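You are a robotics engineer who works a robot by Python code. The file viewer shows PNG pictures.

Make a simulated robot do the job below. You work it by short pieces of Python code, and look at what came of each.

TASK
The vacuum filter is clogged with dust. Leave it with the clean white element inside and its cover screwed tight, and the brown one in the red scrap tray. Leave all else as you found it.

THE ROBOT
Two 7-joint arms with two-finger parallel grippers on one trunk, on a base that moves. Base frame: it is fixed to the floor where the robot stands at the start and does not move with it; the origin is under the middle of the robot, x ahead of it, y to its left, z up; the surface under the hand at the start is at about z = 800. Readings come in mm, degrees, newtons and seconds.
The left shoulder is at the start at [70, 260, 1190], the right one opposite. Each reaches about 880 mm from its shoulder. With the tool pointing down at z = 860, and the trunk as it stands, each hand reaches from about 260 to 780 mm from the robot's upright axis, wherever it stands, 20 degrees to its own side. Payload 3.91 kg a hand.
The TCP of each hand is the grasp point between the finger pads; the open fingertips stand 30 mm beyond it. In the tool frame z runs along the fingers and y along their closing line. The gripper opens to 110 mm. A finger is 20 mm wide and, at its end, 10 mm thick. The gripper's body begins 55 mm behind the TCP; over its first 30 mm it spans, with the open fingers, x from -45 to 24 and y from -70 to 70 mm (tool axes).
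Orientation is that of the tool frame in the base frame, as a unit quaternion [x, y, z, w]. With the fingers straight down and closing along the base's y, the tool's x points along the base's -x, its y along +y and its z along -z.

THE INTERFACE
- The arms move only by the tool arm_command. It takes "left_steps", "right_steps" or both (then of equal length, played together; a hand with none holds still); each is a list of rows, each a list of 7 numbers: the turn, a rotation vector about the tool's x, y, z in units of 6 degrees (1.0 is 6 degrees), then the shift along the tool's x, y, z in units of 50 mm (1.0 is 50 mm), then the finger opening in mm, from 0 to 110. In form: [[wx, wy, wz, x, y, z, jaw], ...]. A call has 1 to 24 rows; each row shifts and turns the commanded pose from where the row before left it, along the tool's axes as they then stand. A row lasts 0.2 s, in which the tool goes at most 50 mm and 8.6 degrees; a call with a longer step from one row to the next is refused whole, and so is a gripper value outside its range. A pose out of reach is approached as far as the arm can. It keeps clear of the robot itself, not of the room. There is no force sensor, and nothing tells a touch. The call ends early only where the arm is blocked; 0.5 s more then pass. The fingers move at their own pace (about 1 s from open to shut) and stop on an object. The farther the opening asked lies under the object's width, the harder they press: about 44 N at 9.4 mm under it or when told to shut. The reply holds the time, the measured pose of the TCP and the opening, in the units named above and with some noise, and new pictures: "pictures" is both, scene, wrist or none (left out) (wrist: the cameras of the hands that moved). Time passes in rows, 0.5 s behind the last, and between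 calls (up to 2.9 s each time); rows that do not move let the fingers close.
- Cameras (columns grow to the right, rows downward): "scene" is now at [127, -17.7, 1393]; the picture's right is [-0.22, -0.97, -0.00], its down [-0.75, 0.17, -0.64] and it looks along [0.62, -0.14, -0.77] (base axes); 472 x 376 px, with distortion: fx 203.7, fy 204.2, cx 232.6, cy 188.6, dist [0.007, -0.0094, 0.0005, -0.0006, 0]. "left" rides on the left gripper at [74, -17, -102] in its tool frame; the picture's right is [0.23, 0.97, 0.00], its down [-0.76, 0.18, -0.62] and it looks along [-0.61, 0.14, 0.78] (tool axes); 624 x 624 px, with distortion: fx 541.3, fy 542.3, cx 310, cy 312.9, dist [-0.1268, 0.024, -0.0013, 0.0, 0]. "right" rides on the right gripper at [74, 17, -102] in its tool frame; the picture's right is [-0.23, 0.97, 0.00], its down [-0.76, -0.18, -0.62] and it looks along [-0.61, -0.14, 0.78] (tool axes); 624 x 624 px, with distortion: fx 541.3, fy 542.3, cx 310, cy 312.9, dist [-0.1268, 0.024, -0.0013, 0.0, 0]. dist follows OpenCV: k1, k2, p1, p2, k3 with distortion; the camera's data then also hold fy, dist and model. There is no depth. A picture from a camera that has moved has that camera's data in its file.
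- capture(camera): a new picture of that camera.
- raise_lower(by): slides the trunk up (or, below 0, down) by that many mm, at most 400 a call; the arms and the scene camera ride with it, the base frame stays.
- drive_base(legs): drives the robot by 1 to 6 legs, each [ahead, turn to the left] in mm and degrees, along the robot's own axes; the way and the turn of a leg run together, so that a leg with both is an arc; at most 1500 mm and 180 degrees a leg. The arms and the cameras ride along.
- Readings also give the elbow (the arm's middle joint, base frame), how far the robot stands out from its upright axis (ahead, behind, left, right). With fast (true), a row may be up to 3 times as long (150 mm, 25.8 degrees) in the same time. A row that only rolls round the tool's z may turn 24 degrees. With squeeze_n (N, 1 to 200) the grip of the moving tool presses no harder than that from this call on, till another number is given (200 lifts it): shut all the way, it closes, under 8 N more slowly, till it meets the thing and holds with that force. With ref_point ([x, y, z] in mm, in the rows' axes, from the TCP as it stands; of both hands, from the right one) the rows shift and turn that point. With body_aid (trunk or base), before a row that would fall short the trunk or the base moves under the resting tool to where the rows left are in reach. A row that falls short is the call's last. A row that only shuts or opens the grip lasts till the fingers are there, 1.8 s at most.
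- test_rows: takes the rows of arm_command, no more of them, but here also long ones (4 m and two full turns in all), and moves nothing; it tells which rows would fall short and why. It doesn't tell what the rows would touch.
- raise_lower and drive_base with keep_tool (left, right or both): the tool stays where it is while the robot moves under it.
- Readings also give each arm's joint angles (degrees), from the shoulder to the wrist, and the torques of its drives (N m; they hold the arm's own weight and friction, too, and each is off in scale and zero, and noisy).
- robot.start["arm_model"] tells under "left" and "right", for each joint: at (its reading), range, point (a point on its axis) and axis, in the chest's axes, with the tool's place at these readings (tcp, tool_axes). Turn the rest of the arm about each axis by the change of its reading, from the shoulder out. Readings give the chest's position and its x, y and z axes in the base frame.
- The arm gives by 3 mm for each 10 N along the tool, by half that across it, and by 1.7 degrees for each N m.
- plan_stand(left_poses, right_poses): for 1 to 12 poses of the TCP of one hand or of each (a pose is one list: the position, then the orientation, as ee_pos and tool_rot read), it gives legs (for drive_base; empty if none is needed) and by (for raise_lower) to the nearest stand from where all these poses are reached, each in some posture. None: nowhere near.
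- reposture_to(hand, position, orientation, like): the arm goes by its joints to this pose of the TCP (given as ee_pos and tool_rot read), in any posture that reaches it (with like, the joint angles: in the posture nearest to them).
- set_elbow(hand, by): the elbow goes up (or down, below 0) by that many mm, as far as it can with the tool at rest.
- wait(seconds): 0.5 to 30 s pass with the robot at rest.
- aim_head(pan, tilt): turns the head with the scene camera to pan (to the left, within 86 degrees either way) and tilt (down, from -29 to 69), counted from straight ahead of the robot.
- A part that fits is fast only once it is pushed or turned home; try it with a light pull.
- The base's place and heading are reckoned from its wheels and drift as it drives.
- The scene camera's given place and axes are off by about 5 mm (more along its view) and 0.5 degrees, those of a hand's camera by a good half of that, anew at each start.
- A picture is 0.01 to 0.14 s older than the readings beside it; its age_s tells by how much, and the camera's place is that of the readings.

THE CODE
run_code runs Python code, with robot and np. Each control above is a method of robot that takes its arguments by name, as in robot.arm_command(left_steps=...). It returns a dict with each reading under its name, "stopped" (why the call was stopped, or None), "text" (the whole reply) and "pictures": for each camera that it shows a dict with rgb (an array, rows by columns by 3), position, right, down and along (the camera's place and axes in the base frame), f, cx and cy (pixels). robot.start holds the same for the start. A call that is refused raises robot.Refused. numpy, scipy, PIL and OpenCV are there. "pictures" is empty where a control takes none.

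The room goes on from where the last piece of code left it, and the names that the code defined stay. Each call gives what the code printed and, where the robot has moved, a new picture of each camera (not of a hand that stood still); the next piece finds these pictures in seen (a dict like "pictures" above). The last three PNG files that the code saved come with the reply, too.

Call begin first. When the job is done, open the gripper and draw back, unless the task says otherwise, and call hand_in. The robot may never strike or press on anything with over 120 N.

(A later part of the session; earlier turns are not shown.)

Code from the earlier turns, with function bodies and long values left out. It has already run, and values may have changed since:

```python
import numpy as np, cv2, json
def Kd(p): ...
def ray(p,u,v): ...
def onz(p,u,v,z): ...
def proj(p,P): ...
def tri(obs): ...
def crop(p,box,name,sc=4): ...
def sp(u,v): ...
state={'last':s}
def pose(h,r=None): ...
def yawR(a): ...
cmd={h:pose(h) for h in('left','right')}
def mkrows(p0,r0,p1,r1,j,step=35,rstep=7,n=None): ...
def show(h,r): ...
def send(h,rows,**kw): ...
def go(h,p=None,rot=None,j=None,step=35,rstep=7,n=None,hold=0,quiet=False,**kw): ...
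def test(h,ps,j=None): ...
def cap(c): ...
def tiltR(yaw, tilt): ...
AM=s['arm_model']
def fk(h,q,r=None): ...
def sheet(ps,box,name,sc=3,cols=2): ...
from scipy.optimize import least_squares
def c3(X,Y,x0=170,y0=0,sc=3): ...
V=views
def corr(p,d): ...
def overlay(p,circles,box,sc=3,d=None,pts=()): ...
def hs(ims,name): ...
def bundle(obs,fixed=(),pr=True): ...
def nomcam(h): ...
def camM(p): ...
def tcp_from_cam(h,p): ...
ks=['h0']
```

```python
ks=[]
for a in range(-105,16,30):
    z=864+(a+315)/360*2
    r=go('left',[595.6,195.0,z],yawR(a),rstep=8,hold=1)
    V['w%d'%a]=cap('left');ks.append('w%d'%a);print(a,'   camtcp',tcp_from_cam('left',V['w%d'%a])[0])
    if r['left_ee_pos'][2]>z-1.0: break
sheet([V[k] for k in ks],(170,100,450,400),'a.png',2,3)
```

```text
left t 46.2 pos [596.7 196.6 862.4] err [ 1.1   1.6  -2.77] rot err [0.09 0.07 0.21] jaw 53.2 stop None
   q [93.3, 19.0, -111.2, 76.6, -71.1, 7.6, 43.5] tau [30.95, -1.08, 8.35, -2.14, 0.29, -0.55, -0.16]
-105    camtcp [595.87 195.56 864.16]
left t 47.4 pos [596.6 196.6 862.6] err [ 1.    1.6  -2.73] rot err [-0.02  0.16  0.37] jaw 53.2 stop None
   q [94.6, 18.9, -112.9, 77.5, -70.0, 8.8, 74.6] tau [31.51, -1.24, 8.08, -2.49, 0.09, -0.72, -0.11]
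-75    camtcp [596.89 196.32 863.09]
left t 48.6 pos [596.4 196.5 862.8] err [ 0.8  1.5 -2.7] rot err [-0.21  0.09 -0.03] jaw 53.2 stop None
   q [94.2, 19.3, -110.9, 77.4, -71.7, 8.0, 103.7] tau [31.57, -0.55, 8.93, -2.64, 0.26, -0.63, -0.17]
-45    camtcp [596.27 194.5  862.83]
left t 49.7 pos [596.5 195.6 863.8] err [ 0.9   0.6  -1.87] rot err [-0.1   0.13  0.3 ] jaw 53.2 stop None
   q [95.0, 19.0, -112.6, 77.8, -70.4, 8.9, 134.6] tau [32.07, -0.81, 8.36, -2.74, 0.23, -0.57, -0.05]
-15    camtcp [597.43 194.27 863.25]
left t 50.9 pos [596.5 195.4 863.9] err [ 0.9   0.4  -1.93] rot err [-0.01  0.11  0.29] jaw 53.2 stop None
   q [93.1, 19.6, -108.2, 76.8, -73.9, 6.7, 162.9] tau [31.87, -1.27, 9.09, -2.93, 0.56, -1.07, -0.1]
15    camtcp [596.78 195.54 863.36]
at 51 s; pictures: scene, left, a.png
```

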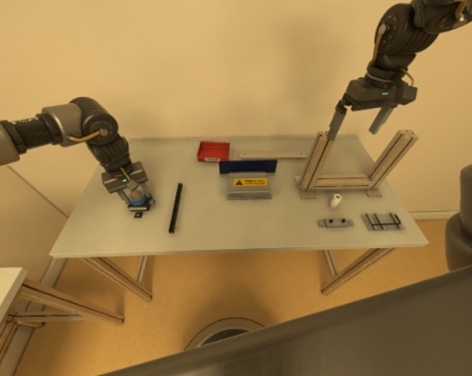

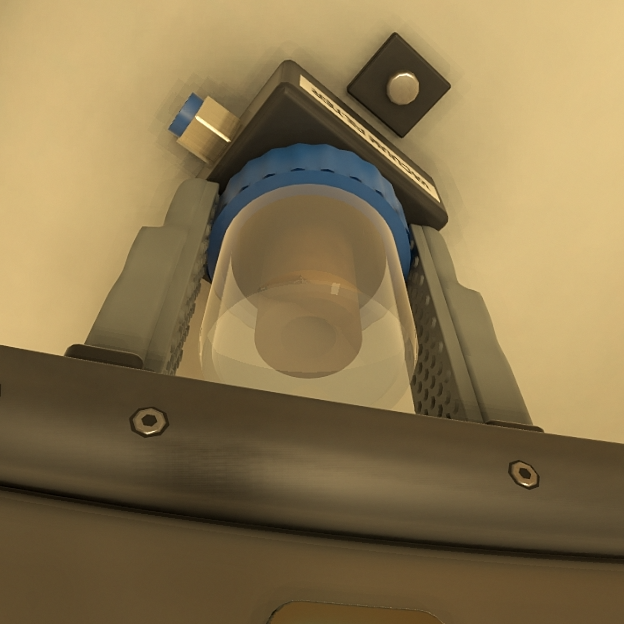

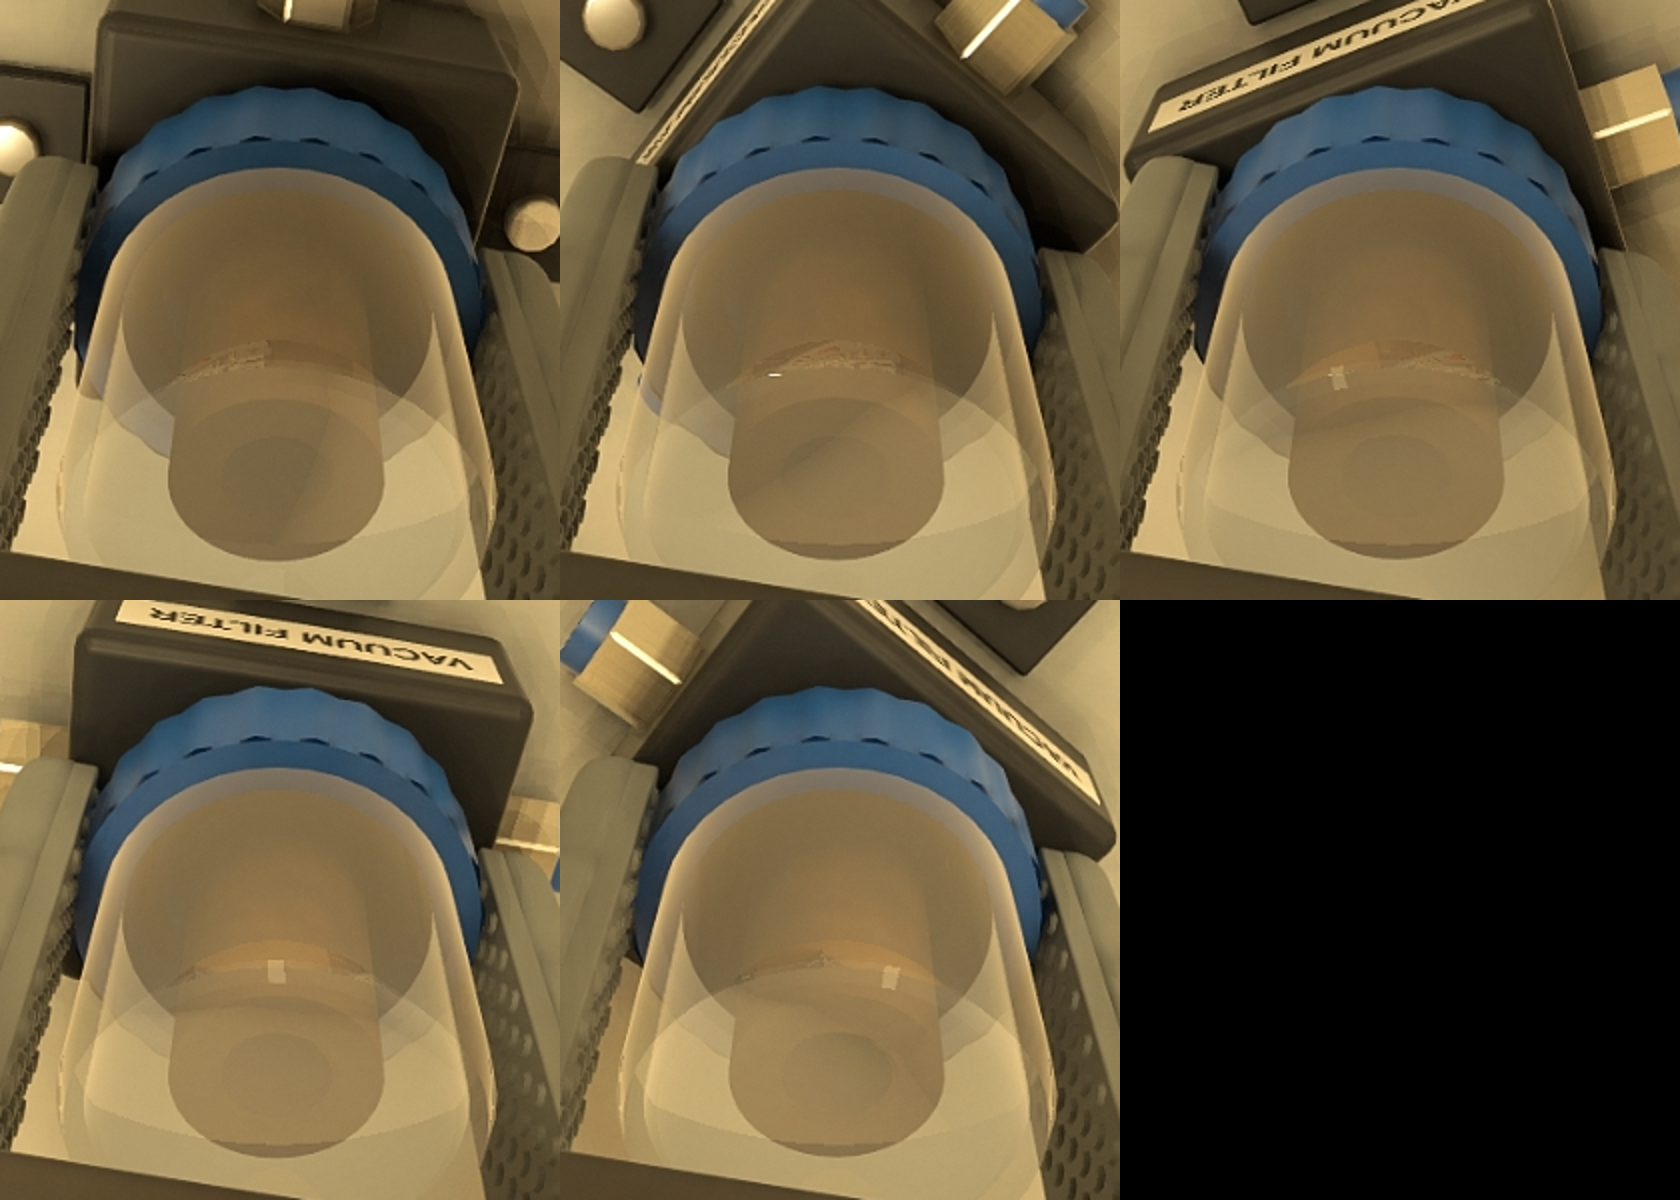

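```python
def rewind(a0,a1,xyz,jopen=72):
    go('left',None,None,j=jopen,hold=2,quiet=True)
    for a in np.linspace(a0,a1,4)[1:]: r=go('left',xyz,yawR(a),rstep=8.0 if a==np.linspace(a0,a1,4)[1] else 20,quiet=True) if False else go('left',None,yawR(a),rstep=20,quiet=True)
    return go('left',xyz,None,hold=2)
r=go('left',[595.4,195.0,862.5],None,hold=1)
r=rewind(15,-315,[595.2,194.3,861.7])
r=go('left',None,None,j=0,hold=2)
V['i0']=cap('left');print('   camtcp',tcp_from_cam('left',V['i0'])[0])
ks=['i0']
for a in range(-285,16,30):
    z=866+(a+315)/360*2
    r=go('left',[595.6,195.0,z],yawR(a),rstep=8,hold=1)
    V['x%d'%a]=cap('left');ks.append('x%d'%a);print(a,'   camtcp',tcp_from_cam('left',V['x%d'%a])[0])
    if r['left_joint torques'][0]<28.5: break
sheet([V[k] for k in ks[:1]+ks[1:][-5:]],(170,100,450,400),'a.png',2,3)
```

```text
left t 51.5 pos [596.5 195.4 863.9] err [1.1 0.4 1.4] rot err [0.   0.   0.29] jaw 53.2 stop None
   q [93.0, 19.6, -108.1, 76.7, -73.9, 6.7, 162.8] tau [26.61, -1.42, 6.98, -1.95, 0.74, -0.51, -0.15]
left t 58.1 pos [596.3 196.1 860.5] err [ 1.1  1.8 -1.2] rot err [-0.09  0.21  0.39] jaw 72.3 stop None
   q [103.3, 14.6, -131.5, 81.3, -53.8, 18.4, -157.0] tau [26.08, -1.65, 4.87, -2.84, 0.18, 0.0, -0.16]
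left t 59.3 pos [595.8 195.8 860.3] err [ 0.6  1.5 -1.4] rot err [-0.09  0.21  0.28] jaw 53.6 stop None
   q [103.3, 14.6, -131.5, 81.5, -53.9, 18.1, -156.8] tau [25.88, -1.72, 5.59, -1.83, 0.23, 0.29, -0.22]
   camtcp [594.95 194.81 861.83]
left t 60.5 pos [596.  195.8 860.4] err [ 0.4   0.8  -5.77] rot err [-0.05  0.25  0.05] jaw 53.6 stop None
   q [100.9, 16.3, -125.6, 80.2, -59.4, 15.7, -130.1] tau [32.28, -0.65, 7.14, -4.91, -0.31, -0.76, -0.18]
-285    camtcp [596.5  195.04 863.15]
left t 61.8 pos [596.2 195.8 860.6] err [ 0.6   0.8  -5.73] rot err [-0.18  0.14 -0.05] jaw 53.6 stop None
   q [98.3, 17.7, -119.8, 79.1, -64.5, 12.9, -102.7] tau [32.15, -0.23, 7.46, -3.74, -0.23, -0.6, -0.21]
-255    camtcp [595.77 195.5  861.68]
left t 62.9 pos [596.4 195.9 860.8] err [ 0.8  0.9 -5.7] rot err [-0.06  0.15 -0.03] jaw 53.6 stop None
   q [95.8, 18.8, -114.1, 78.0, -69.1, 10.1, -75.1] tau [33.07, 0.46, 8.61, -3.49, -0.14, -0.96, -0.2]
-225    camtcp [596.49 195.03 861.76]
left t 64.0 pos [596.4 196.1 860.9] err [ 0.8   1.1  -5.77] rot err [-0.23  0.03  0.07] jaw 53.6 stop None
   q [95.9, 18.9, -113.8, 78.1, -69.4, 10.0, -45.0] tau [32.7, -0.84, 8.67, -2.66, 0.15, -0.6, -0.2]
-195    camtcp [595.64 195.3  862.72]
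left t 65.2 pos [596.3 195.1 861.2] err [ 0.7   0.1  -5.63] rot err [-0.23 -0.03  0.4 ] jaw 53.6 stop None
   q [95.3, 19.1, -112.7, 78.0, -70.3, 9.2, -15.1] tau [32.86, -0.45, 9.31, -2.79, 0.14, -0.6, -0.15]
-165    camtcp [596.91 195.49 863.28]
left t 66.5 pos [596.2 195.3 861.4] err [ 0.6  0.3 -5.6] rot err [-0.06 -0.15  0.28] jaw 53.6 stop None
   q [96.1, 19.1, -113.2, 78.5, -70.1, 9.7, 15.2] tau [33.7, -1.04, 9.18, -2.39, 0.43, -0.53, -0.06]
-135    camtcp [596.26 196.1  863.02]
left t 67.8 pos [596.  195.4 861.6] err [ 0.4   0.4  -5.57] rot err [0.   0.   0.37] jaw 53.6 stop None
   q [96.0, 19.1, -113.2, 78.5, -70.1, 9.5, 45.3] tau [32.88, -0.11, 9.53, -2.87, 0.32, -0.82, -0.18]
-105    camtcp [596.38 194.48 863.51]
left t 68.9 pos [595.8 195.4 861.7] err [ 0.2   0.4  -5.63] rot err [0.   0.   0.11] jaw 53.6 stop None
   q [94.1, 19.3, -110.8, 77.6, -71.8, 7.7, 74.0] tau [32.58, -0.26, 8.99, -3.11, 0.23, -0.73, -0.11]
-75    camtcp [596.05 194.93 864.23]
left t 70.2 pos [596.2 196.5 863.4] err [ 0.6  1.5 -4.1] rot err [ 0.06 -0.15  0.33] jaw 53.6 stop None
   q [95.1, 19.0, -112.6, 77.9, -70.5, 8.9, 104.8] tau [31.27, -0.55, 9.1, -3.32, 0.37, -0.71, -0.15]
-45    camtcp [596.21 195.97 863.61]
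left t 71.3 pos [596.1 196.3 863.6] err [ 0.5   1.3  -4.07] rot err [ 0.1  -0.13  0.41] jaw 53.6 stop None
   q [94.6, 19.2, -110.9, 77.6, -72.0, 8.2, 134.2] tau [30.98, -0.96, 9.11, -2.43, 0.35, -0.69, -0.1]
-15    camtcp [597.24 194.97 864.66]
left t 72.5 pos [596.2 196.1 863.7] err [ 0.6   1.1  -4.13] rot err [0.1  0.13 0.06] jaw 53.6 stop None
   q [94.0, 19.1, -110.5, 77.0, -72.3, 7.9, 163.4] tau [32.71, -0.72, 9.4, -3.52, 0.8, -0.94, -0.15]
15    camtcp [597.12 194.27 864.27]
at 72 s; pictures: scene, a.png
```

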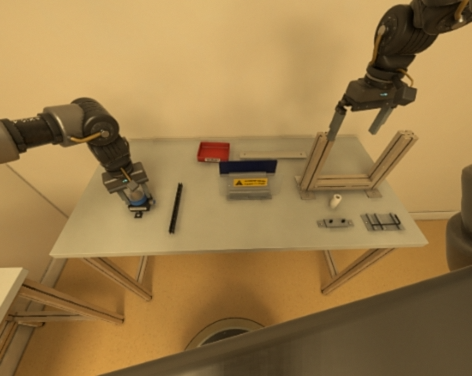

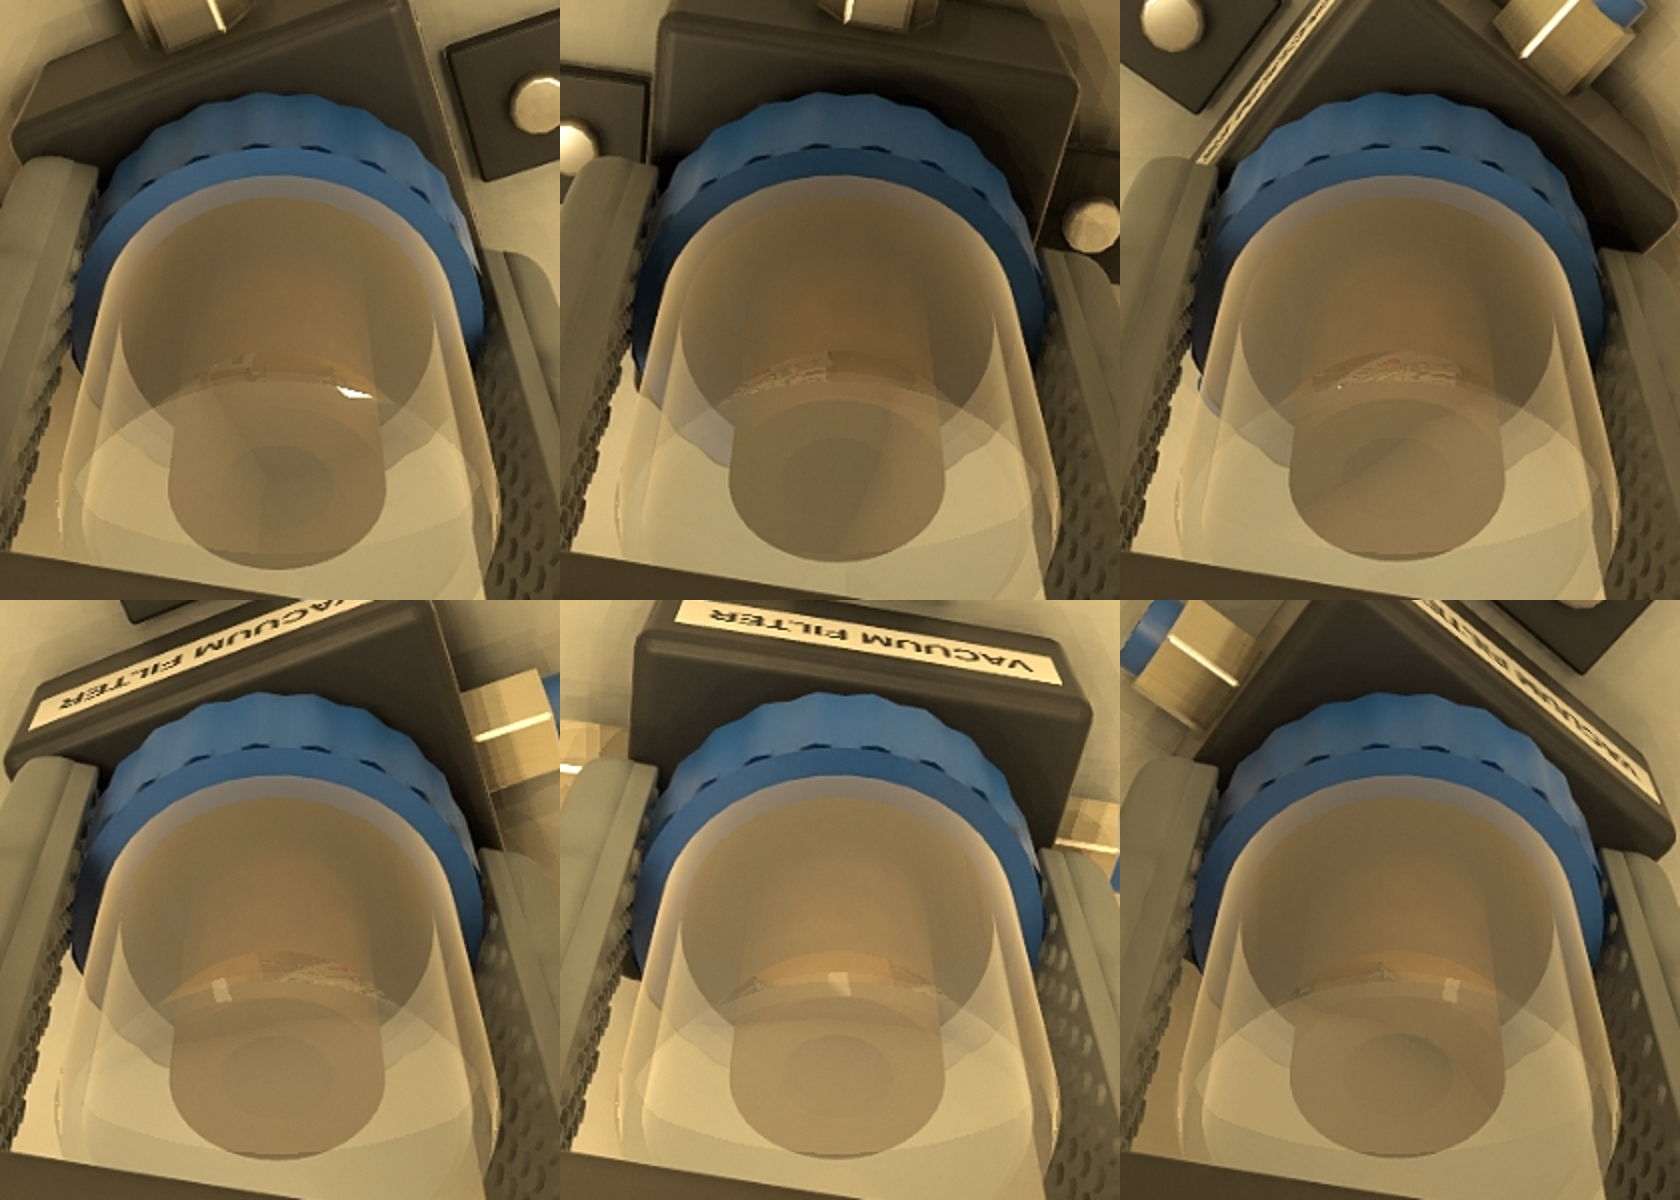

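```python
r=go('left',[595.4,195.0,863.5],None,hold=1)
r=rewind(15,-315,[595.2,194.3,864.5])
r=go('left',None,None,j=0,hold=2)
V['j0']=cap('left');print('   camtcp',tcp_from_cam('left',V['j0'])[0])
ks=['j0']
for a in range(-285,16,30):
    z=868.5+(a+315)/360*2
    r=go('left',[595.6,195.0,z],yawR(a),rstep=8,hold=1)
    V['y%d'%a]=cap('left');ks.append('y%d'%a);print(a,'   camtcp',tcp_from_cam('left',V['y%d'%a])[0])
    if r['left_joint torques'][0]<28.5: break
sheet([V[k] for k in ks[:1]+ks[1:][-5:]],(170,100,450,400),'a.png',2,3)
```

```text
left t 72.9 pos [596.2 196.1 863.7] err [0.8 1.1 0.2] rot err [0.1  0.13 0.17] jaw 53.6 stop None
   q [93.9, 19.1, -110.4, 76.8, -72.3, 7.9, 163.4] tau [27.43, -2.3, 7.18, -2.23, 0.68, -0.35, -0.18]
left t 79.9 pos [595.2 195.1 863.1] err [ 0.   0.8 -1.4] rot err [ 0.15 -0.06  0.28] jaw 72.2 stop None
   q [103.7, 14.2, -132.7, 81.7, -52.6, 18.3, -156.1] tau [26.12, -1.78, 5.51, -2.79, 0.13, -0.04, -0.11]
left t 81.1 pos [595.4 195.4 862.1] err [ 0.2  1.1 -2.4] rot err [ 0.15 -0.06  0.28] jaw 53.3 stop None
   q [103.7, 14.3, -132.7, 81.9, -52.6, 18.2, -156.0] tau [26.62, -1.17, 5.58, -2.61, 0.3, -0.03, -0.21]
   camtcp [595.86 195.31 863.47]
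left t 82.3 pos [595.7 195.2 862.3] err [ 0.1   0.2  -6.37] rot err [ 0.   -0.    0.37] jaw 53.3 stop None
   q [101.3, 16.0, -126.7, 80.8, -58.3, 15.7, -128.9] tau [31.3, -0.12, 6.89, -4.31, -0.5, -0.48, -0.09]
-285    camtcp [596.94 194.59 863.47]
left t 83.5 pos [596.2 195.6 861.3] err [ 0.6   0.6  -7.53] rot err [ 0.09 -0.07  0.11] jaw 53.3 stop None
   q [98.7, 17.3, -120.9, 79.4, -63.6, 13.2, -101.9] tau [31.17, -0.71, 6.93, -3.16, -0.52, -0.51, -0.13]
-255    camtcp [596.54 196.21 863.39]
left t 84.9 pos [594.4 197.1 867.3] err [-1.2  2.1 -1.7] rot err [-0.04 -0.11  0.33] jaw 53.3 stop None
   q [96.5, 18.6, -115.0, 78.2, -68.6, 10.5, -74.4] tau [25.68, -0.93, 5.75, -1.26, -0.18, -0.01, -0.25]
-225    camtcp [596.57 197.07 866.26]
at 85 s; pictures: scene, left, a.png
```

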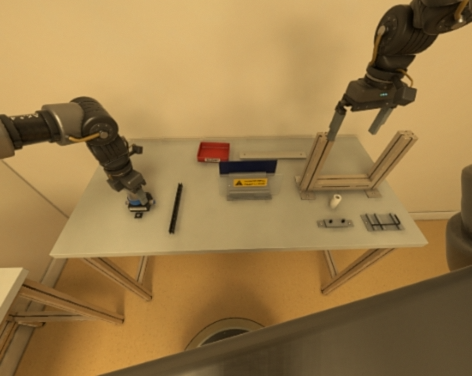

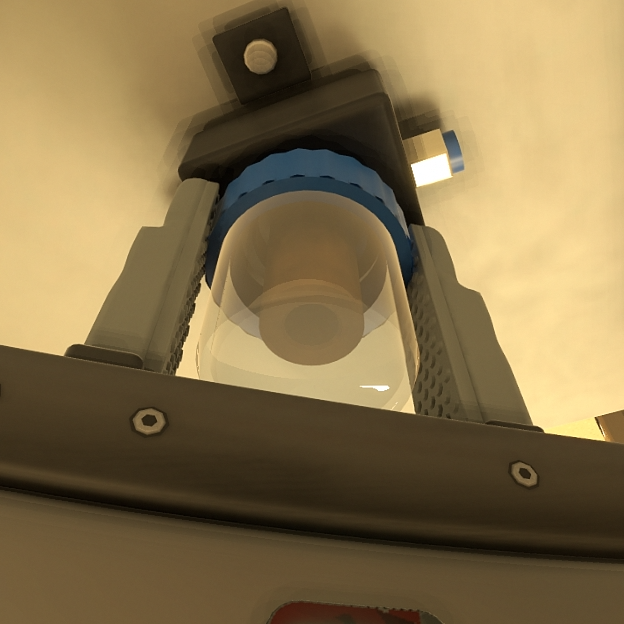

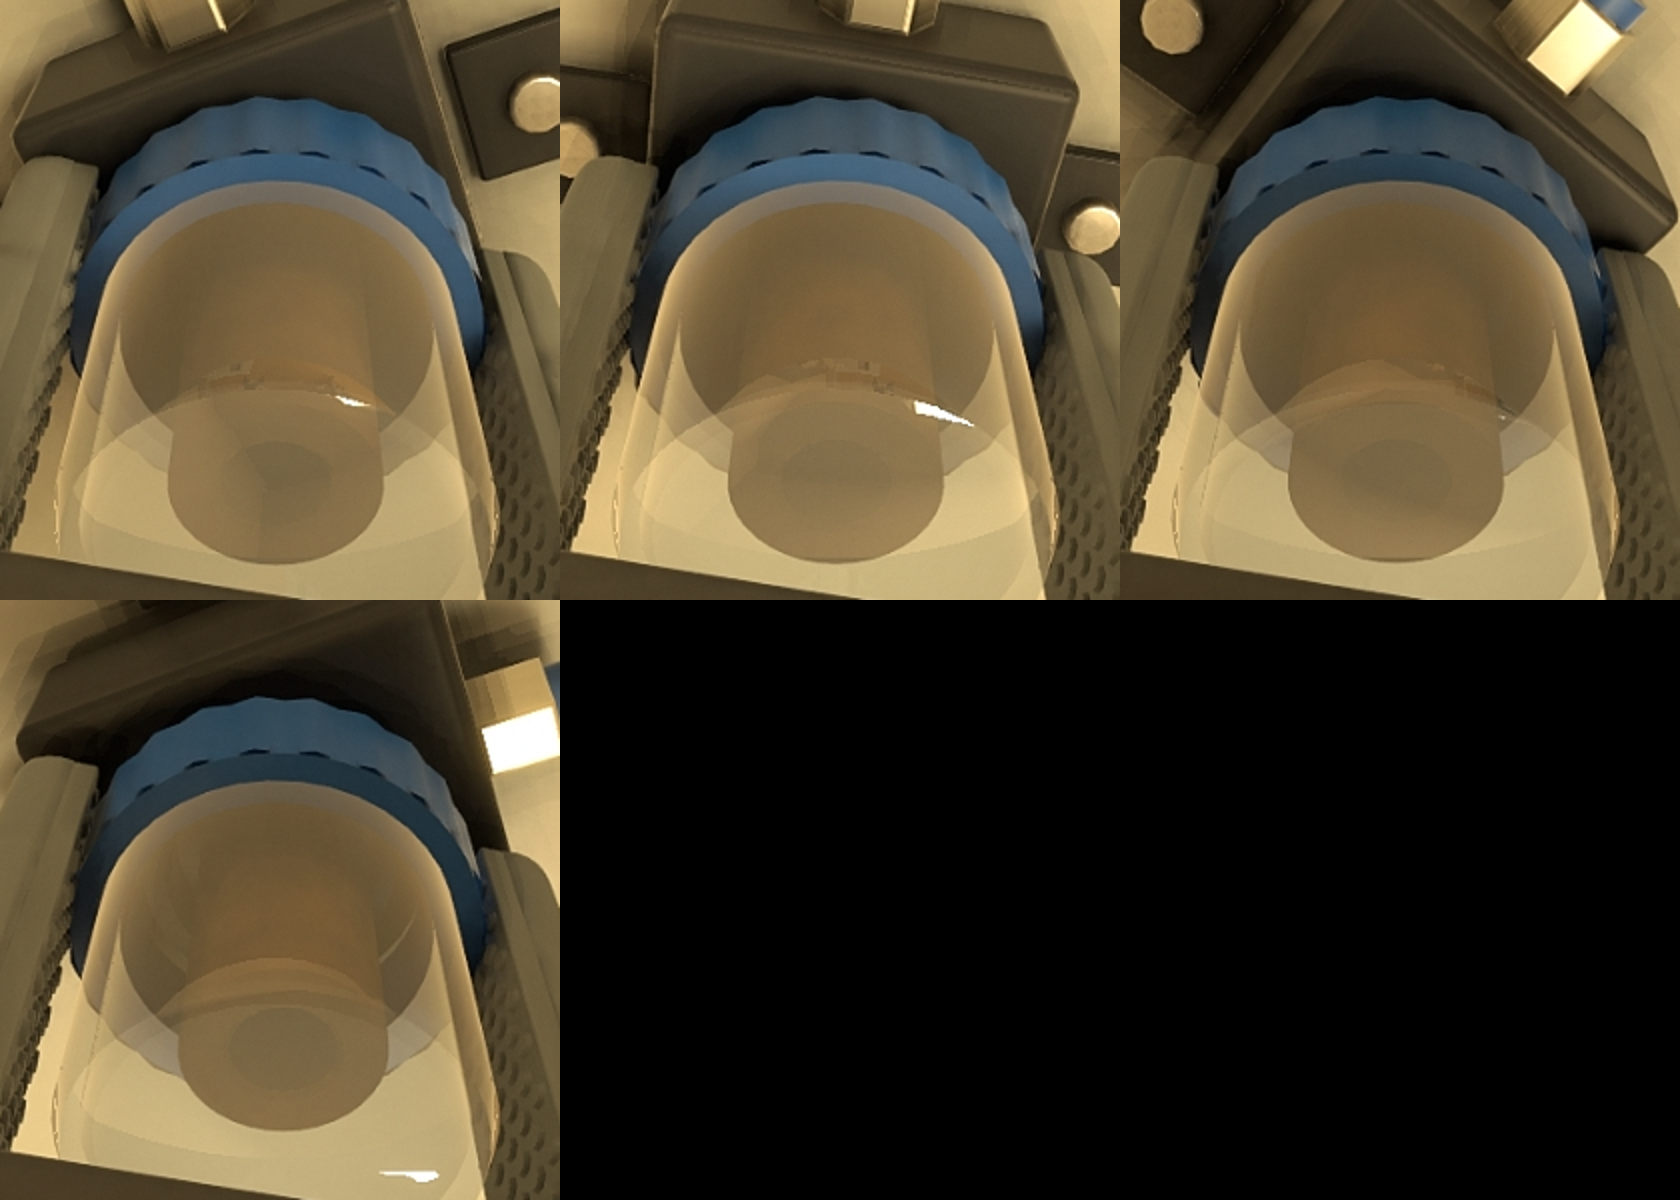

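```python
r=go('left',[595.8,194.6,885],None,step=6)
V['lift1']=cap('left')
r=go('left',[595.8,194.6,950],None,step=12,hold=1)
V['lift2']=cap('left')
sheet([V['lift1'],V['lift2']],(140,0,480,420),'a.png',2,2)
```

```text
left t 85.9 pos [595.1 195.9 882.5] err [-0.7  1.3 -2.5] rot err [0.15 0.06 0.18] jaw 53.3 stop None
   q [97.2, 18.7, -114.8, 78.5, -69.3, 11.1, -74.4] tau [27.21, -2.31, 6.78, -1.65, 0.17, 0.03, -0.15]
left t 87.5 pos [597.1 195.2 947.7] err [ 1.3  0.6 -2.3] rot err [0.15 0.06 0.18] jaw 53.3 stop None
   q [105.1, 18.7, -116.2, 81.4, -71.2, 17.3, -72.6] tau [26.49, -1.43, 7.04, -2.73, 0.0, 0.02, -0.17]
at 88 s; pictures: scene, left, a.png
```

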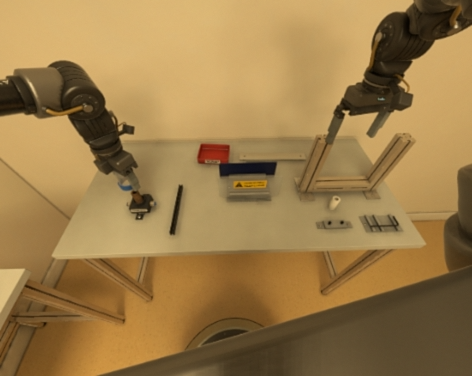

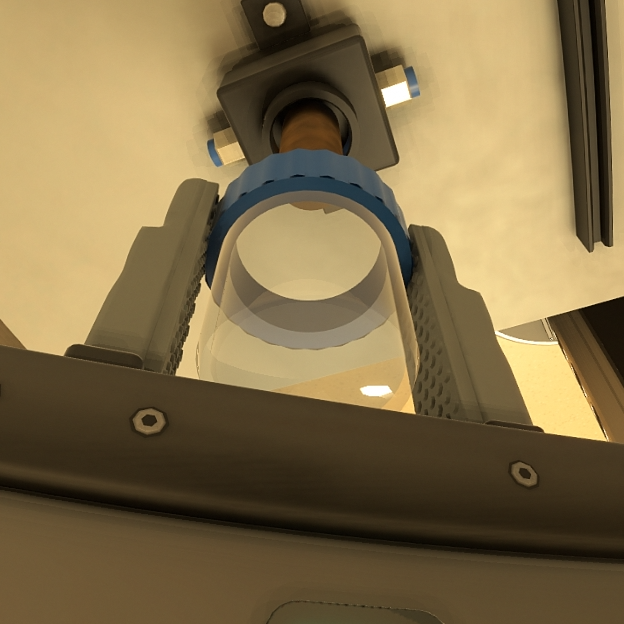

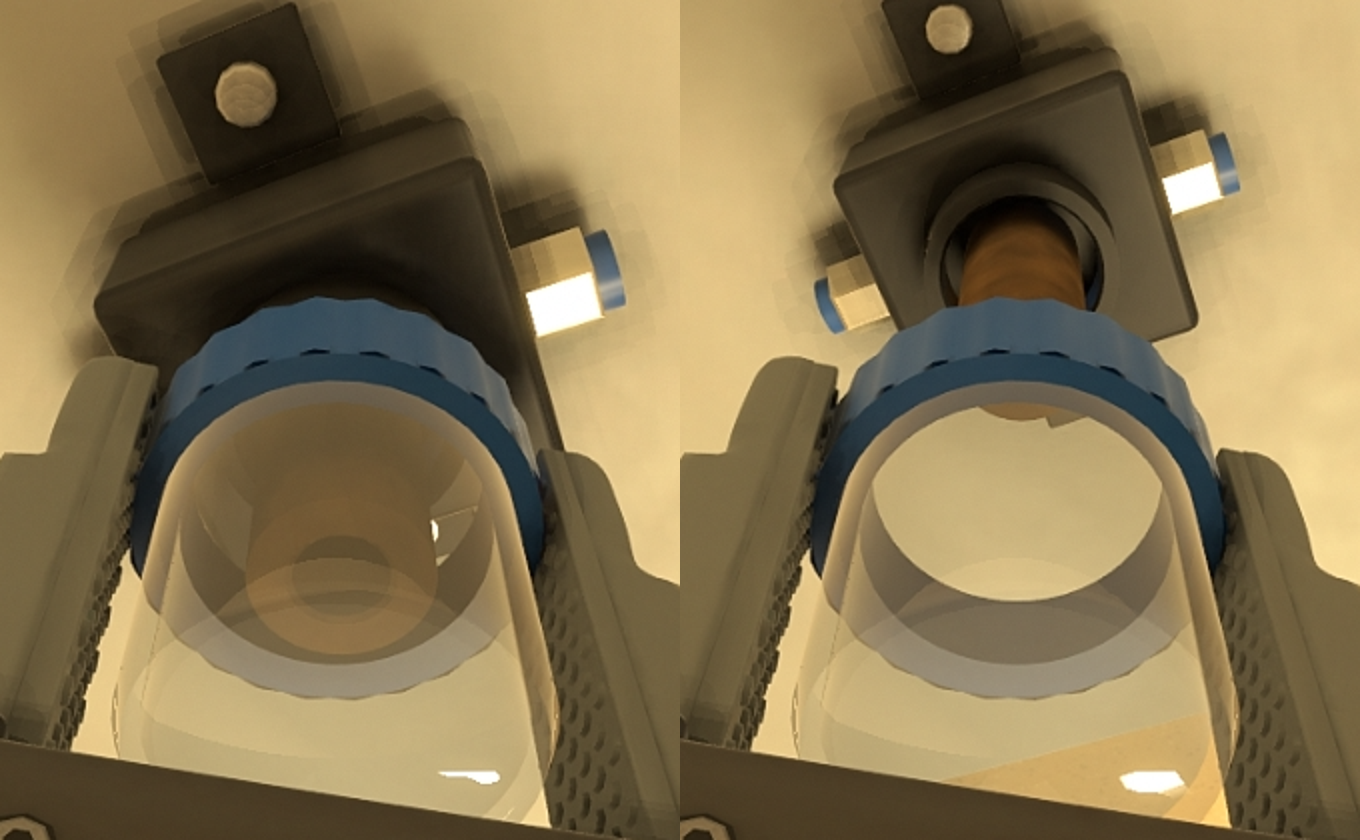

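```python
test('left',[([590,300,980],yawR(-180)),([570,420,990],yawR(-150))])
r=go('left',[590,300,980],yawR(-180),step=25)
V['side1']=cap('left')
r=go('left',[570,420,990],yawR(-150),step=25)
def q(rot): return [float(x) for x in rot.as_quat()]
for P in([596,195,880],[800,-85,880],[443,-440,850],[760,-85,900]):
    for y in(0,45,-45):
        o=robot.plan_stand(right_poses=[list(P)+q(yawR(y))]);print(P,y,o['text'][:200])
print(state['last']['text'])
```

```text
every row is in reach
left t 89.4 pos [589.7 301.4 976.1] err [-0.3  1.4 -3.9] rot err [-0.34 -0.11  0.11] jaw 53.3 stop None
   q [111.0, 30.6, -120.3, 84.9, -72.1, 19.6, -37.2] tau [25.2, -4.16, 6.59, -2.55, 0.1, -0.07, -0.22]
left t 91.1 pos [569.  422.5 987.7] err [-1.   2.5 -2.3] rot err [-0.05 -0.25  0.13] jaw 53.3 stop None
   q [115.0, 43.0, -124.9, 83.7, -74.6, 19.7, -22.0] tau [22.73, -6.53, 6.31, -2.27, 0.02, -0.17, -0.21]
[596, 195, 880] 0 legs: [[0.0, 63.4], [167.7, 0.0], [0.0, -63.4]]
by: 0.0
[596, 195, 880] 45 legs: [[0.0, 26.6], [167.7, 0.0], [0.0, -26.6]]
by: 0.0
[596, 195, 880] -45 legs: [[0.0, 26.6], [167.7, 0.0], [0.0, -26.6]]
by: 0.0
[800, -85, 880] 0 legs: [[225.0, 0.0]]
by: 0.0
[800, -85, 880] 45 legs: [[225.0, 0.0]]
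by: 0.0
[800, -85, 880] -45 legs: [[150.0, 0.0], [0.0, 15.0]]
by: 0.0
[443, -440, 850] 0 legs: []
by: 0.0
[443, -440, 850] 45 legs: []
by: 0.0
[443, -440, 850] -45 legs: []
by: 0.0
[760, -85, 900] 0 legs: [[0.0, 45.0], [212.1, 0.0], [0.0, -45.0]]
by: 0.0
[760, -85, 900] 45 legs: [[0.0, 45.0], [212.1, 0.0], [0.0, -45.0]]
by: 0.0
[760, -85, 900] -45 legs: [[0.0, 45.0], [212.1, 0.0], [0.0, -45.0]]
by: 0.0
t: 91.1
left_ee_pos: [569.0, 422.5, 987.7]
left_tool_rot: [0.966, 0.26, 0.002, 0.001]
left_grip_width: 53.3
left_joint angles: [115.0, 43.0, -124.9, 83.7, -74.6, 19.7, -22.0]
left_joint torques: [22.73, -6.53, 6.31, -2.27, 0.02, -0.17, -0.21]
left_elbow: [344.4, 499.0, 1301.2]
right_ee_pos: [480.7, -411.5, 1095.7]
right_tool_rot: [0.0, 1.0, 0.001, 0.0]
right_grip_width: 109.9
right_joint angles: [140.4, -7.5, 133.1, 108.9, 42.2, 37.3, 172.0]
right_joint torques: [18.71, -2.96, -4.23, -6.26, -0.22, -0.14, 0.01]
right_elbow: [326.5, -236.7, 1466.3]
left joints allow a turn about the tool's z of: [150.0, -190.0]
trunk travel left (down, up): [-700.0, 240.0]
robot x, y, heading: [-1.9, 1.5, 0.0]
stands out: [649.0, 284.0, 581.0, 482.0]
chest position: [0.6, -0.3, 1188.5]
chest axes: [[1.0, 0.0, -0.0005], [0.0, 1.0, 0.0003], [0.0005, -0.0003, 1.0]]
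head pan, tilt: [-12.8, 50.6]
at 91 s; pictures: scene, left
```

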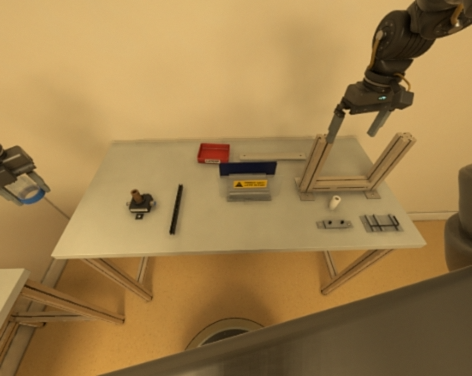

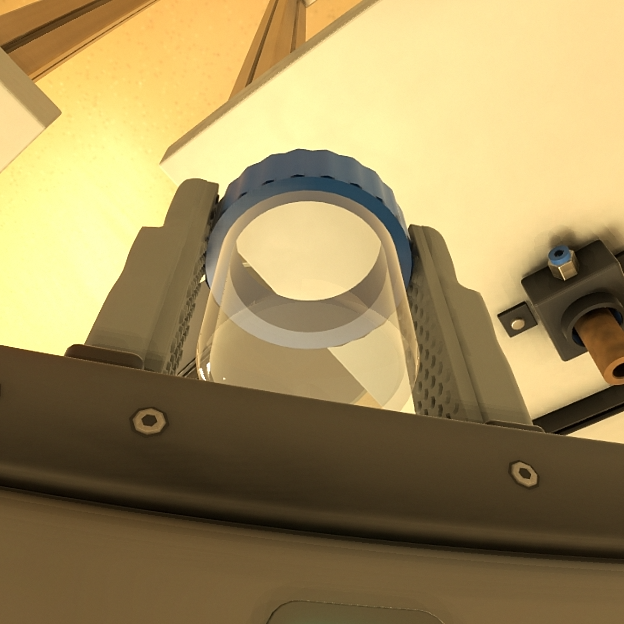

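```python
RP=[[596,195,865]+q(yawR(45)),[596,195,950]+q(yawR(45)),[790,-85,860]+q(yawR(15)),[443,-440,850]+q(yawR(-11)),[443,-440,950]+q(yawR(-11))]
print(robot.plan_stand(right_poses=RP)['text'])
print(robot.plan_stand(right_poses=RP,left_poses=[[596,195,860]+q(yawR(0)),[596,195,950]+q(yawR(0))])['text'])
S2=seen['scene']
for z in(100,200,300,400): print(z,onz(S2,232,319,z),onz(S2,190,345,z))
r=robot.aim_head(pan=0,tilt=69);S3=r['pictures']['scene'];crop(S3,(0,0,472,376),'a.png',2)
r=robot.aim_head(pan=-12.8,tilt=50.6)
```

```text
legs: [[0.0, 18.4], [237.2, 0.0], [0.0, -18.4]]
by: 0.0
legs: [[0.0, 26.6], [167.7, 0.0], [0.0, -11.6]]
by: 0.0
100 [280.76 -49.63 100.  ] [219.49 180.89 100.  ]
200 [268.89 -47.18 200.  ] [212.36 165.51 200.  ]
300 [257.01 -44.72 300.  ] [205.22 150.12 300.  ]
400 [245.14 -42.27 400.  ] [198.09 134.74 400.  ]
at 94 s; pictures: scene, a.png
```

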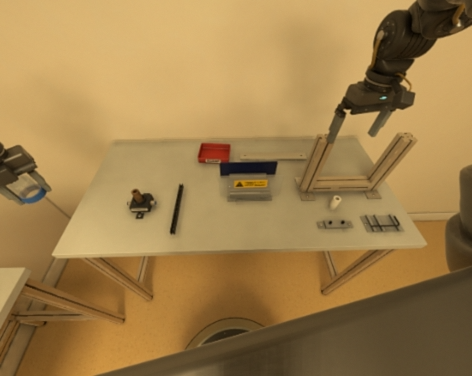

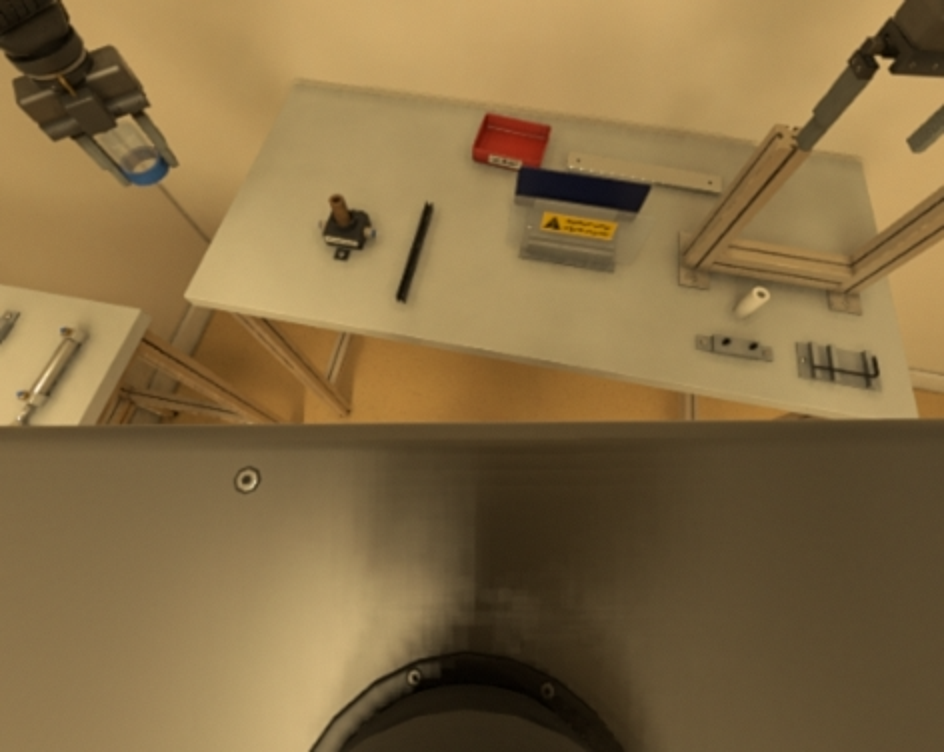

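```python
test('right',[([500,-200,1100],yawR(25))])
r=go('right',[500,-200,1100],yawR(25),step=30)
r=robot.drive_base(legs=[[0,15],[80,0]],keep_tool='both');state['last']=r
print(r['text'])
```

```text
right hand would fall short: row 1 (row 1: the arm would meet the robot's body; short by 106.0 mm and 13.0 degrees; another posture of the arm reaches the last pose; with body_aid the robot looks for a place from which the rows are in reach)
right t 95.0 pos [ 490.4 -306.1 1098.2] err [  -9.6 -106.1   -1.8] rot err [ -0.25   0.06 -12.48] jaw 109.9 stop None
   q [144.8, -16.6, 145.6, 112.2, 40.0, 36.6, 171.6] tau [18.27, 1.33, -4.53, -6.41, -0.16, -0.15, 0.05]
t: 99.4
left_ee_pos: [568.5, 420.6, 987.4]
left_tool_rot: [0.965, 0.262, 0.001, 0.001]
left_grip_width: 53.3
left_joint angles: [111.9, 27.6, -118.7, 89.1, -71.9, 19.5, -14.9]
left_joint torques: [24.87, -3.15, 6.98, -2.38, 0.1, 0.09, -0.21]
left_elbow: [352.7, 520.6, 1309.3]
right_ee_pos: [489.4, -307.0, 1098.6]
right_tool_rot: [-0.112, 0.994, 0.0, -0.001]
right_grip_width: 109.9
right_joint angles: [152.7, -7.9, 123.5, 138.7, 30.5, 27.8, 145.4]
right_joint torques: [12.76, -3.93, -3.34, -5.51, -0.21, -0.07, 0.13]
right_elbow: [389.6, -139.5, 1520.1]
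trunk travel left (down, up): [-702.0, 238.0]
robot x, y, heading: [74.8, 20.0, 15.1]
stands out: [672.0, 284.0, 493.0, 493.0]
chest position: [77.0, 21.3, 1192.4]
chest axes: [[0.9659, 0.259, -0.0008], [-0.259, 0.9659, 0.0001], [0.0008, 0.0001, 1.0]]
head pan, tilt: [-12.7, 50.6]
at 99 s; pictures: scene, right
```

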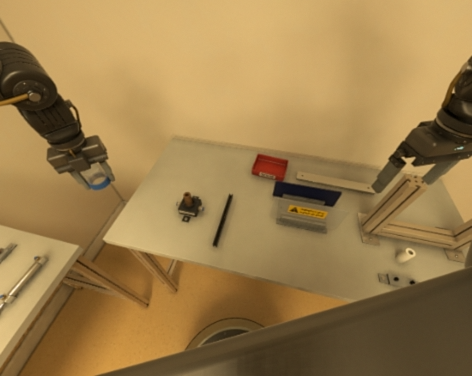

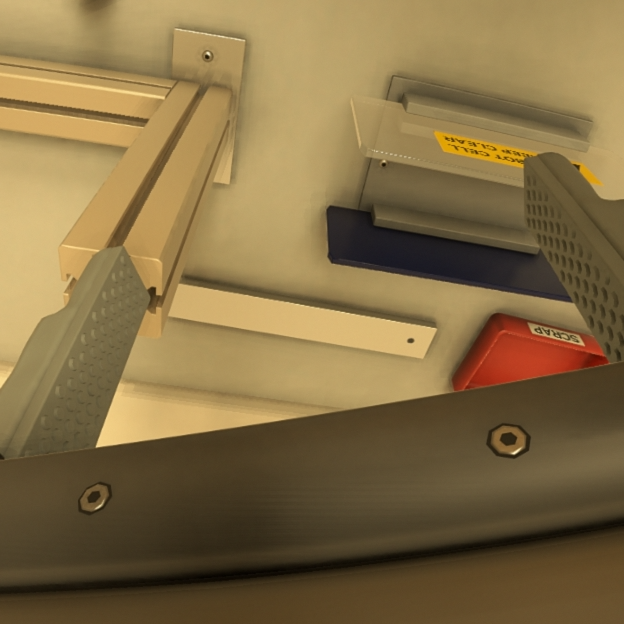

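```python
def sync(h,yaw=None):
    p,r_=pose(h); cmd[h]=(p,r_)
def yaw_of(rot):
    x=rot.apply([-1,0,0]);return np.degrees(np.arctan2(x[1],x[0]))
sync('left');sync('right');print(yaw_of(cmd['right'][1]),yaw_of(cmd['left'][1]))
def ik(h,P,rot,q0,wq=0.02):
    rg=np.array(AM[h]['range'])
    def f(qq):
        p,o,_=fk(h,qq)
        return np.concatenate([p-P,np.degrees((o*rot.inv()).as_rotvec())*3,wq*(qq-q0)])
    o=least_squares(f,np.clip(q0,rg[:,0]+1.1,rg[:,1]-1.1),bounds=(rg[:,0]+1,rg[:,1]-1))
    return o.x,np.linalg.norm(o.fun[:6]),fk(h,o.x)[2][3]
qn=np.array([100,15,115,80,65,18,90.])
for P,y in(([596,195,865],50),([596,195,960],50),([790,-85,860],30),([790,-85,960],30),([443,-440,850],-11),([443,-440,850],30),([443,-440,960],30),([560,-150,1020],40)):
    print(P,y,*ik('right',np.array(P,float),yawR(y),qn))
test('right',[([560,-150,1050],yawR(40)),([596,100,1000],yawR(50)),([596,195,950],yawR(50)),([596,195,865],yawR(50))])
```

```text
12.857508240135665 -149.62032679012933
[596, 195, 865] 50 [ 97.52 -22.   146.    67.14  72.37   8.78 171.  ] 143.83536510235044 [ 524.63    2.21 1213.56]
[596, 195, 960] 50 [109.5  -22.   146.    75.42  79.4   11.7  171.  ] 152.25336361291295 [ 512.87   -0.94 1287.31]
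[790, -85, 860] 30 [105.2  -10.39 146.    75.52  38.33  19.71 171.  ] 50.042633884302134 [ 554.84  -66.77 1265.86]
[790, -85, 960] 30 [116.66 -11.58 146.    80.42  40.14  26.83 171.  ] 47.64938454162685 [ 530.65  -65.24 1337.18]
[443, -440, 850] -11 [ 98.07  22.3  115.4  128.23  62.63 -10.99 149.85] 0.012985144959162653 [ 582.08 -287.91 1226.77]
[443, -440, 850] 30 [ 97.39  21.99 114.88 128.2   63.67 -11.04 108.92] 0.009778832333699772 [ 582.8  -285.99 1223.08]
[443, -440, 960] 30 [112.37  17.08  97.7  135.21  64.87   5.14 103.04] 0.008267482809722185 [ 564.74 -262.55 1322.59]
[560, -150, 1020] 40 [138.62 -22.   144.21 129.53  40.12  17.43 151.63] 0.024677298380501027 [ 426.09  -24.97 1443.99]
right hand would fall short: row 1, 2, 3, 4 (row 1: the arm would meet the robot's body; short by 34.0 mm and 5.0 degrees; another posture of the arm reaches the last pose; with body_aid the robot looks for a place from which the rows are in reach)
at 99 s; pictures: scene
```

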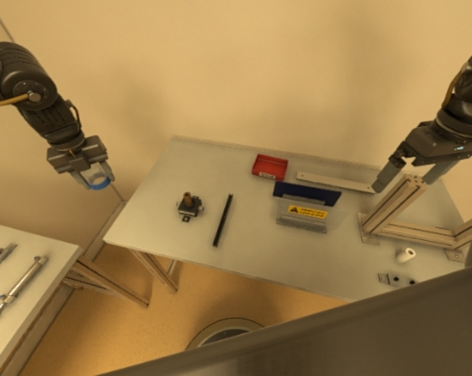

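```python
def ik3(h,P,rot,q3,q0):
    rg=np.array(AM[h]['range'],float);rg[6]=[-400,400]
    idx=[0,1,3,4,5,6]
    def full(x):
        qq=np.zeros(7);qq[idx]=x;qq[2]=q3;return qq
    def f(x):
        p,o,_=fk(h,full(x));return np.concatenate([p-P,np.degrees((o*rot.inv()).as_rotvec())*3])
    o=least_squares(f,np.clip(q0[idx],rg[idx,0]+1,rg[idx,1]-1),bounds=(rg[idx,0],rg[idx,1]),max_nfev=40)
    return full(o.x),np.linalg.norm(o.fun),fk(h,full(o.x))[2][3]
for P,y in(([596,195,865],50),([790,-85,860],30),([443,-440,850],-11),([520,-250,1150],15)):
    print(P,y)
    for q3 in(-140,-120,-90,-60,-30,0,30,60,90,120,140):
        best=None
        for seed in([100,15,q3,80,q3*0.5,18,0],[60,15,q3,80,0,q3*0.1+60,90],[60,30,q3,80,0,-60,-90]):
            o=ik3('right',np.array(P,float),yawR(y),q3,np.array(seed,float))
            if best is None or o[1]<best[1]: best=o
            if o[1]<1: break
        if best[1]<3: print('  ',best[0].round(0),best[2].round(0))
```

```text
[596, 195, 865] 50
   [ 106.  -17. -140.   74.  -39.   28.  153.] [ 515.    4. 1269.]
   [  97.  -11. -120.   69.  -63.   17.  137.] [ 538.  -20. 1221.]
[790, -85, 860] 30
   [  99.   15. -140.   59.  -51.   30.  126.] [ 589. -192. 1228.]
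   [  93.   18. -120.   52.  -68.   20.  112.] [ 591. -203. 1195.]
   [ 84.  18. -90.  41. -84.  -2.  97.] [ 589. -204. 1152.]
   [  47.    2.    0.   67.    4. -114.  -20.] [ 501. -150.  955.]
   [  84.  -13.   90.   41.   84.   -3. -133.] [ 557.  -59. 1151.]
   [ 93. -12. 120.  52.  68.  20. 212.] [ 560.  -61. 1195.]
   [ 99. -10. 140.  60.  50.  31. 198.] [ 563.  -72. 1230.]
[443, -440, 850] -11
   [ 104.  101. -120.  128.  -79.  -12. -218.] [ 268. -586. 1166.]
   [  66.   99.  -90.  128.  -69.  -11. -217.] [ 282. -585. 1205.]
   [  28.  101.  -60.  128.  -58.  -11. -217.] [ 301. -577. 1242.]
   [ 104.   25.  120.  128.   53.  -11. -211.] [ 573. -307. 1258.]
   [ 138.   49.  140.  129.    1.   -9. -214.] [ 459. -453. 1350.]
[520, -250, 1150] 15
   [ 163.   50. -140.  132.  -74.   39.  157.] [ 378. -455. 1432.]
   [151. -20. 120. 132.  47.  39. 158.] [ 368.  -63. 1505.]
   [ 163.  -10.  140.  132.   24.   39. -202.] [ 326. -132. 1546.]
at 99 s; pictures: none, as the robot has not moved
```

```python
r=robot.raise_lower(by=230);state['last']=r;print(r['left_ee_pos'],r['right_ee_pos'],r['chest position'])
Pt=np.array([620,-170,1270.])
qq,e,el=ik('right',Pt,yawR(35),np.array([110,30,-125,100,-62,20,130.]));print(qq,e,el)
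try:
    r=robot.reposture_to(hand='right',position=[float(x) for x in Pt],orientation=q(yawR(35)),like=[float(x) for x in qq]);state['last']=r
    print(r['text'])
except robot.Refused as ex: print('refused',ex)
```

```text
[569.5, 420.1, 1217.0] [489.0, -305.2, 1328.2] [77.0, 20.8, 1420.0]
[ 127.78   42.64 -124.4   115.17  -72.11   21.32  137.62] 0.004198351262812057 [ 509.33 -378.37 1587.3 ]
refused it found no way there; nothing moved
at 103 s; pictures: scene, right, left
```

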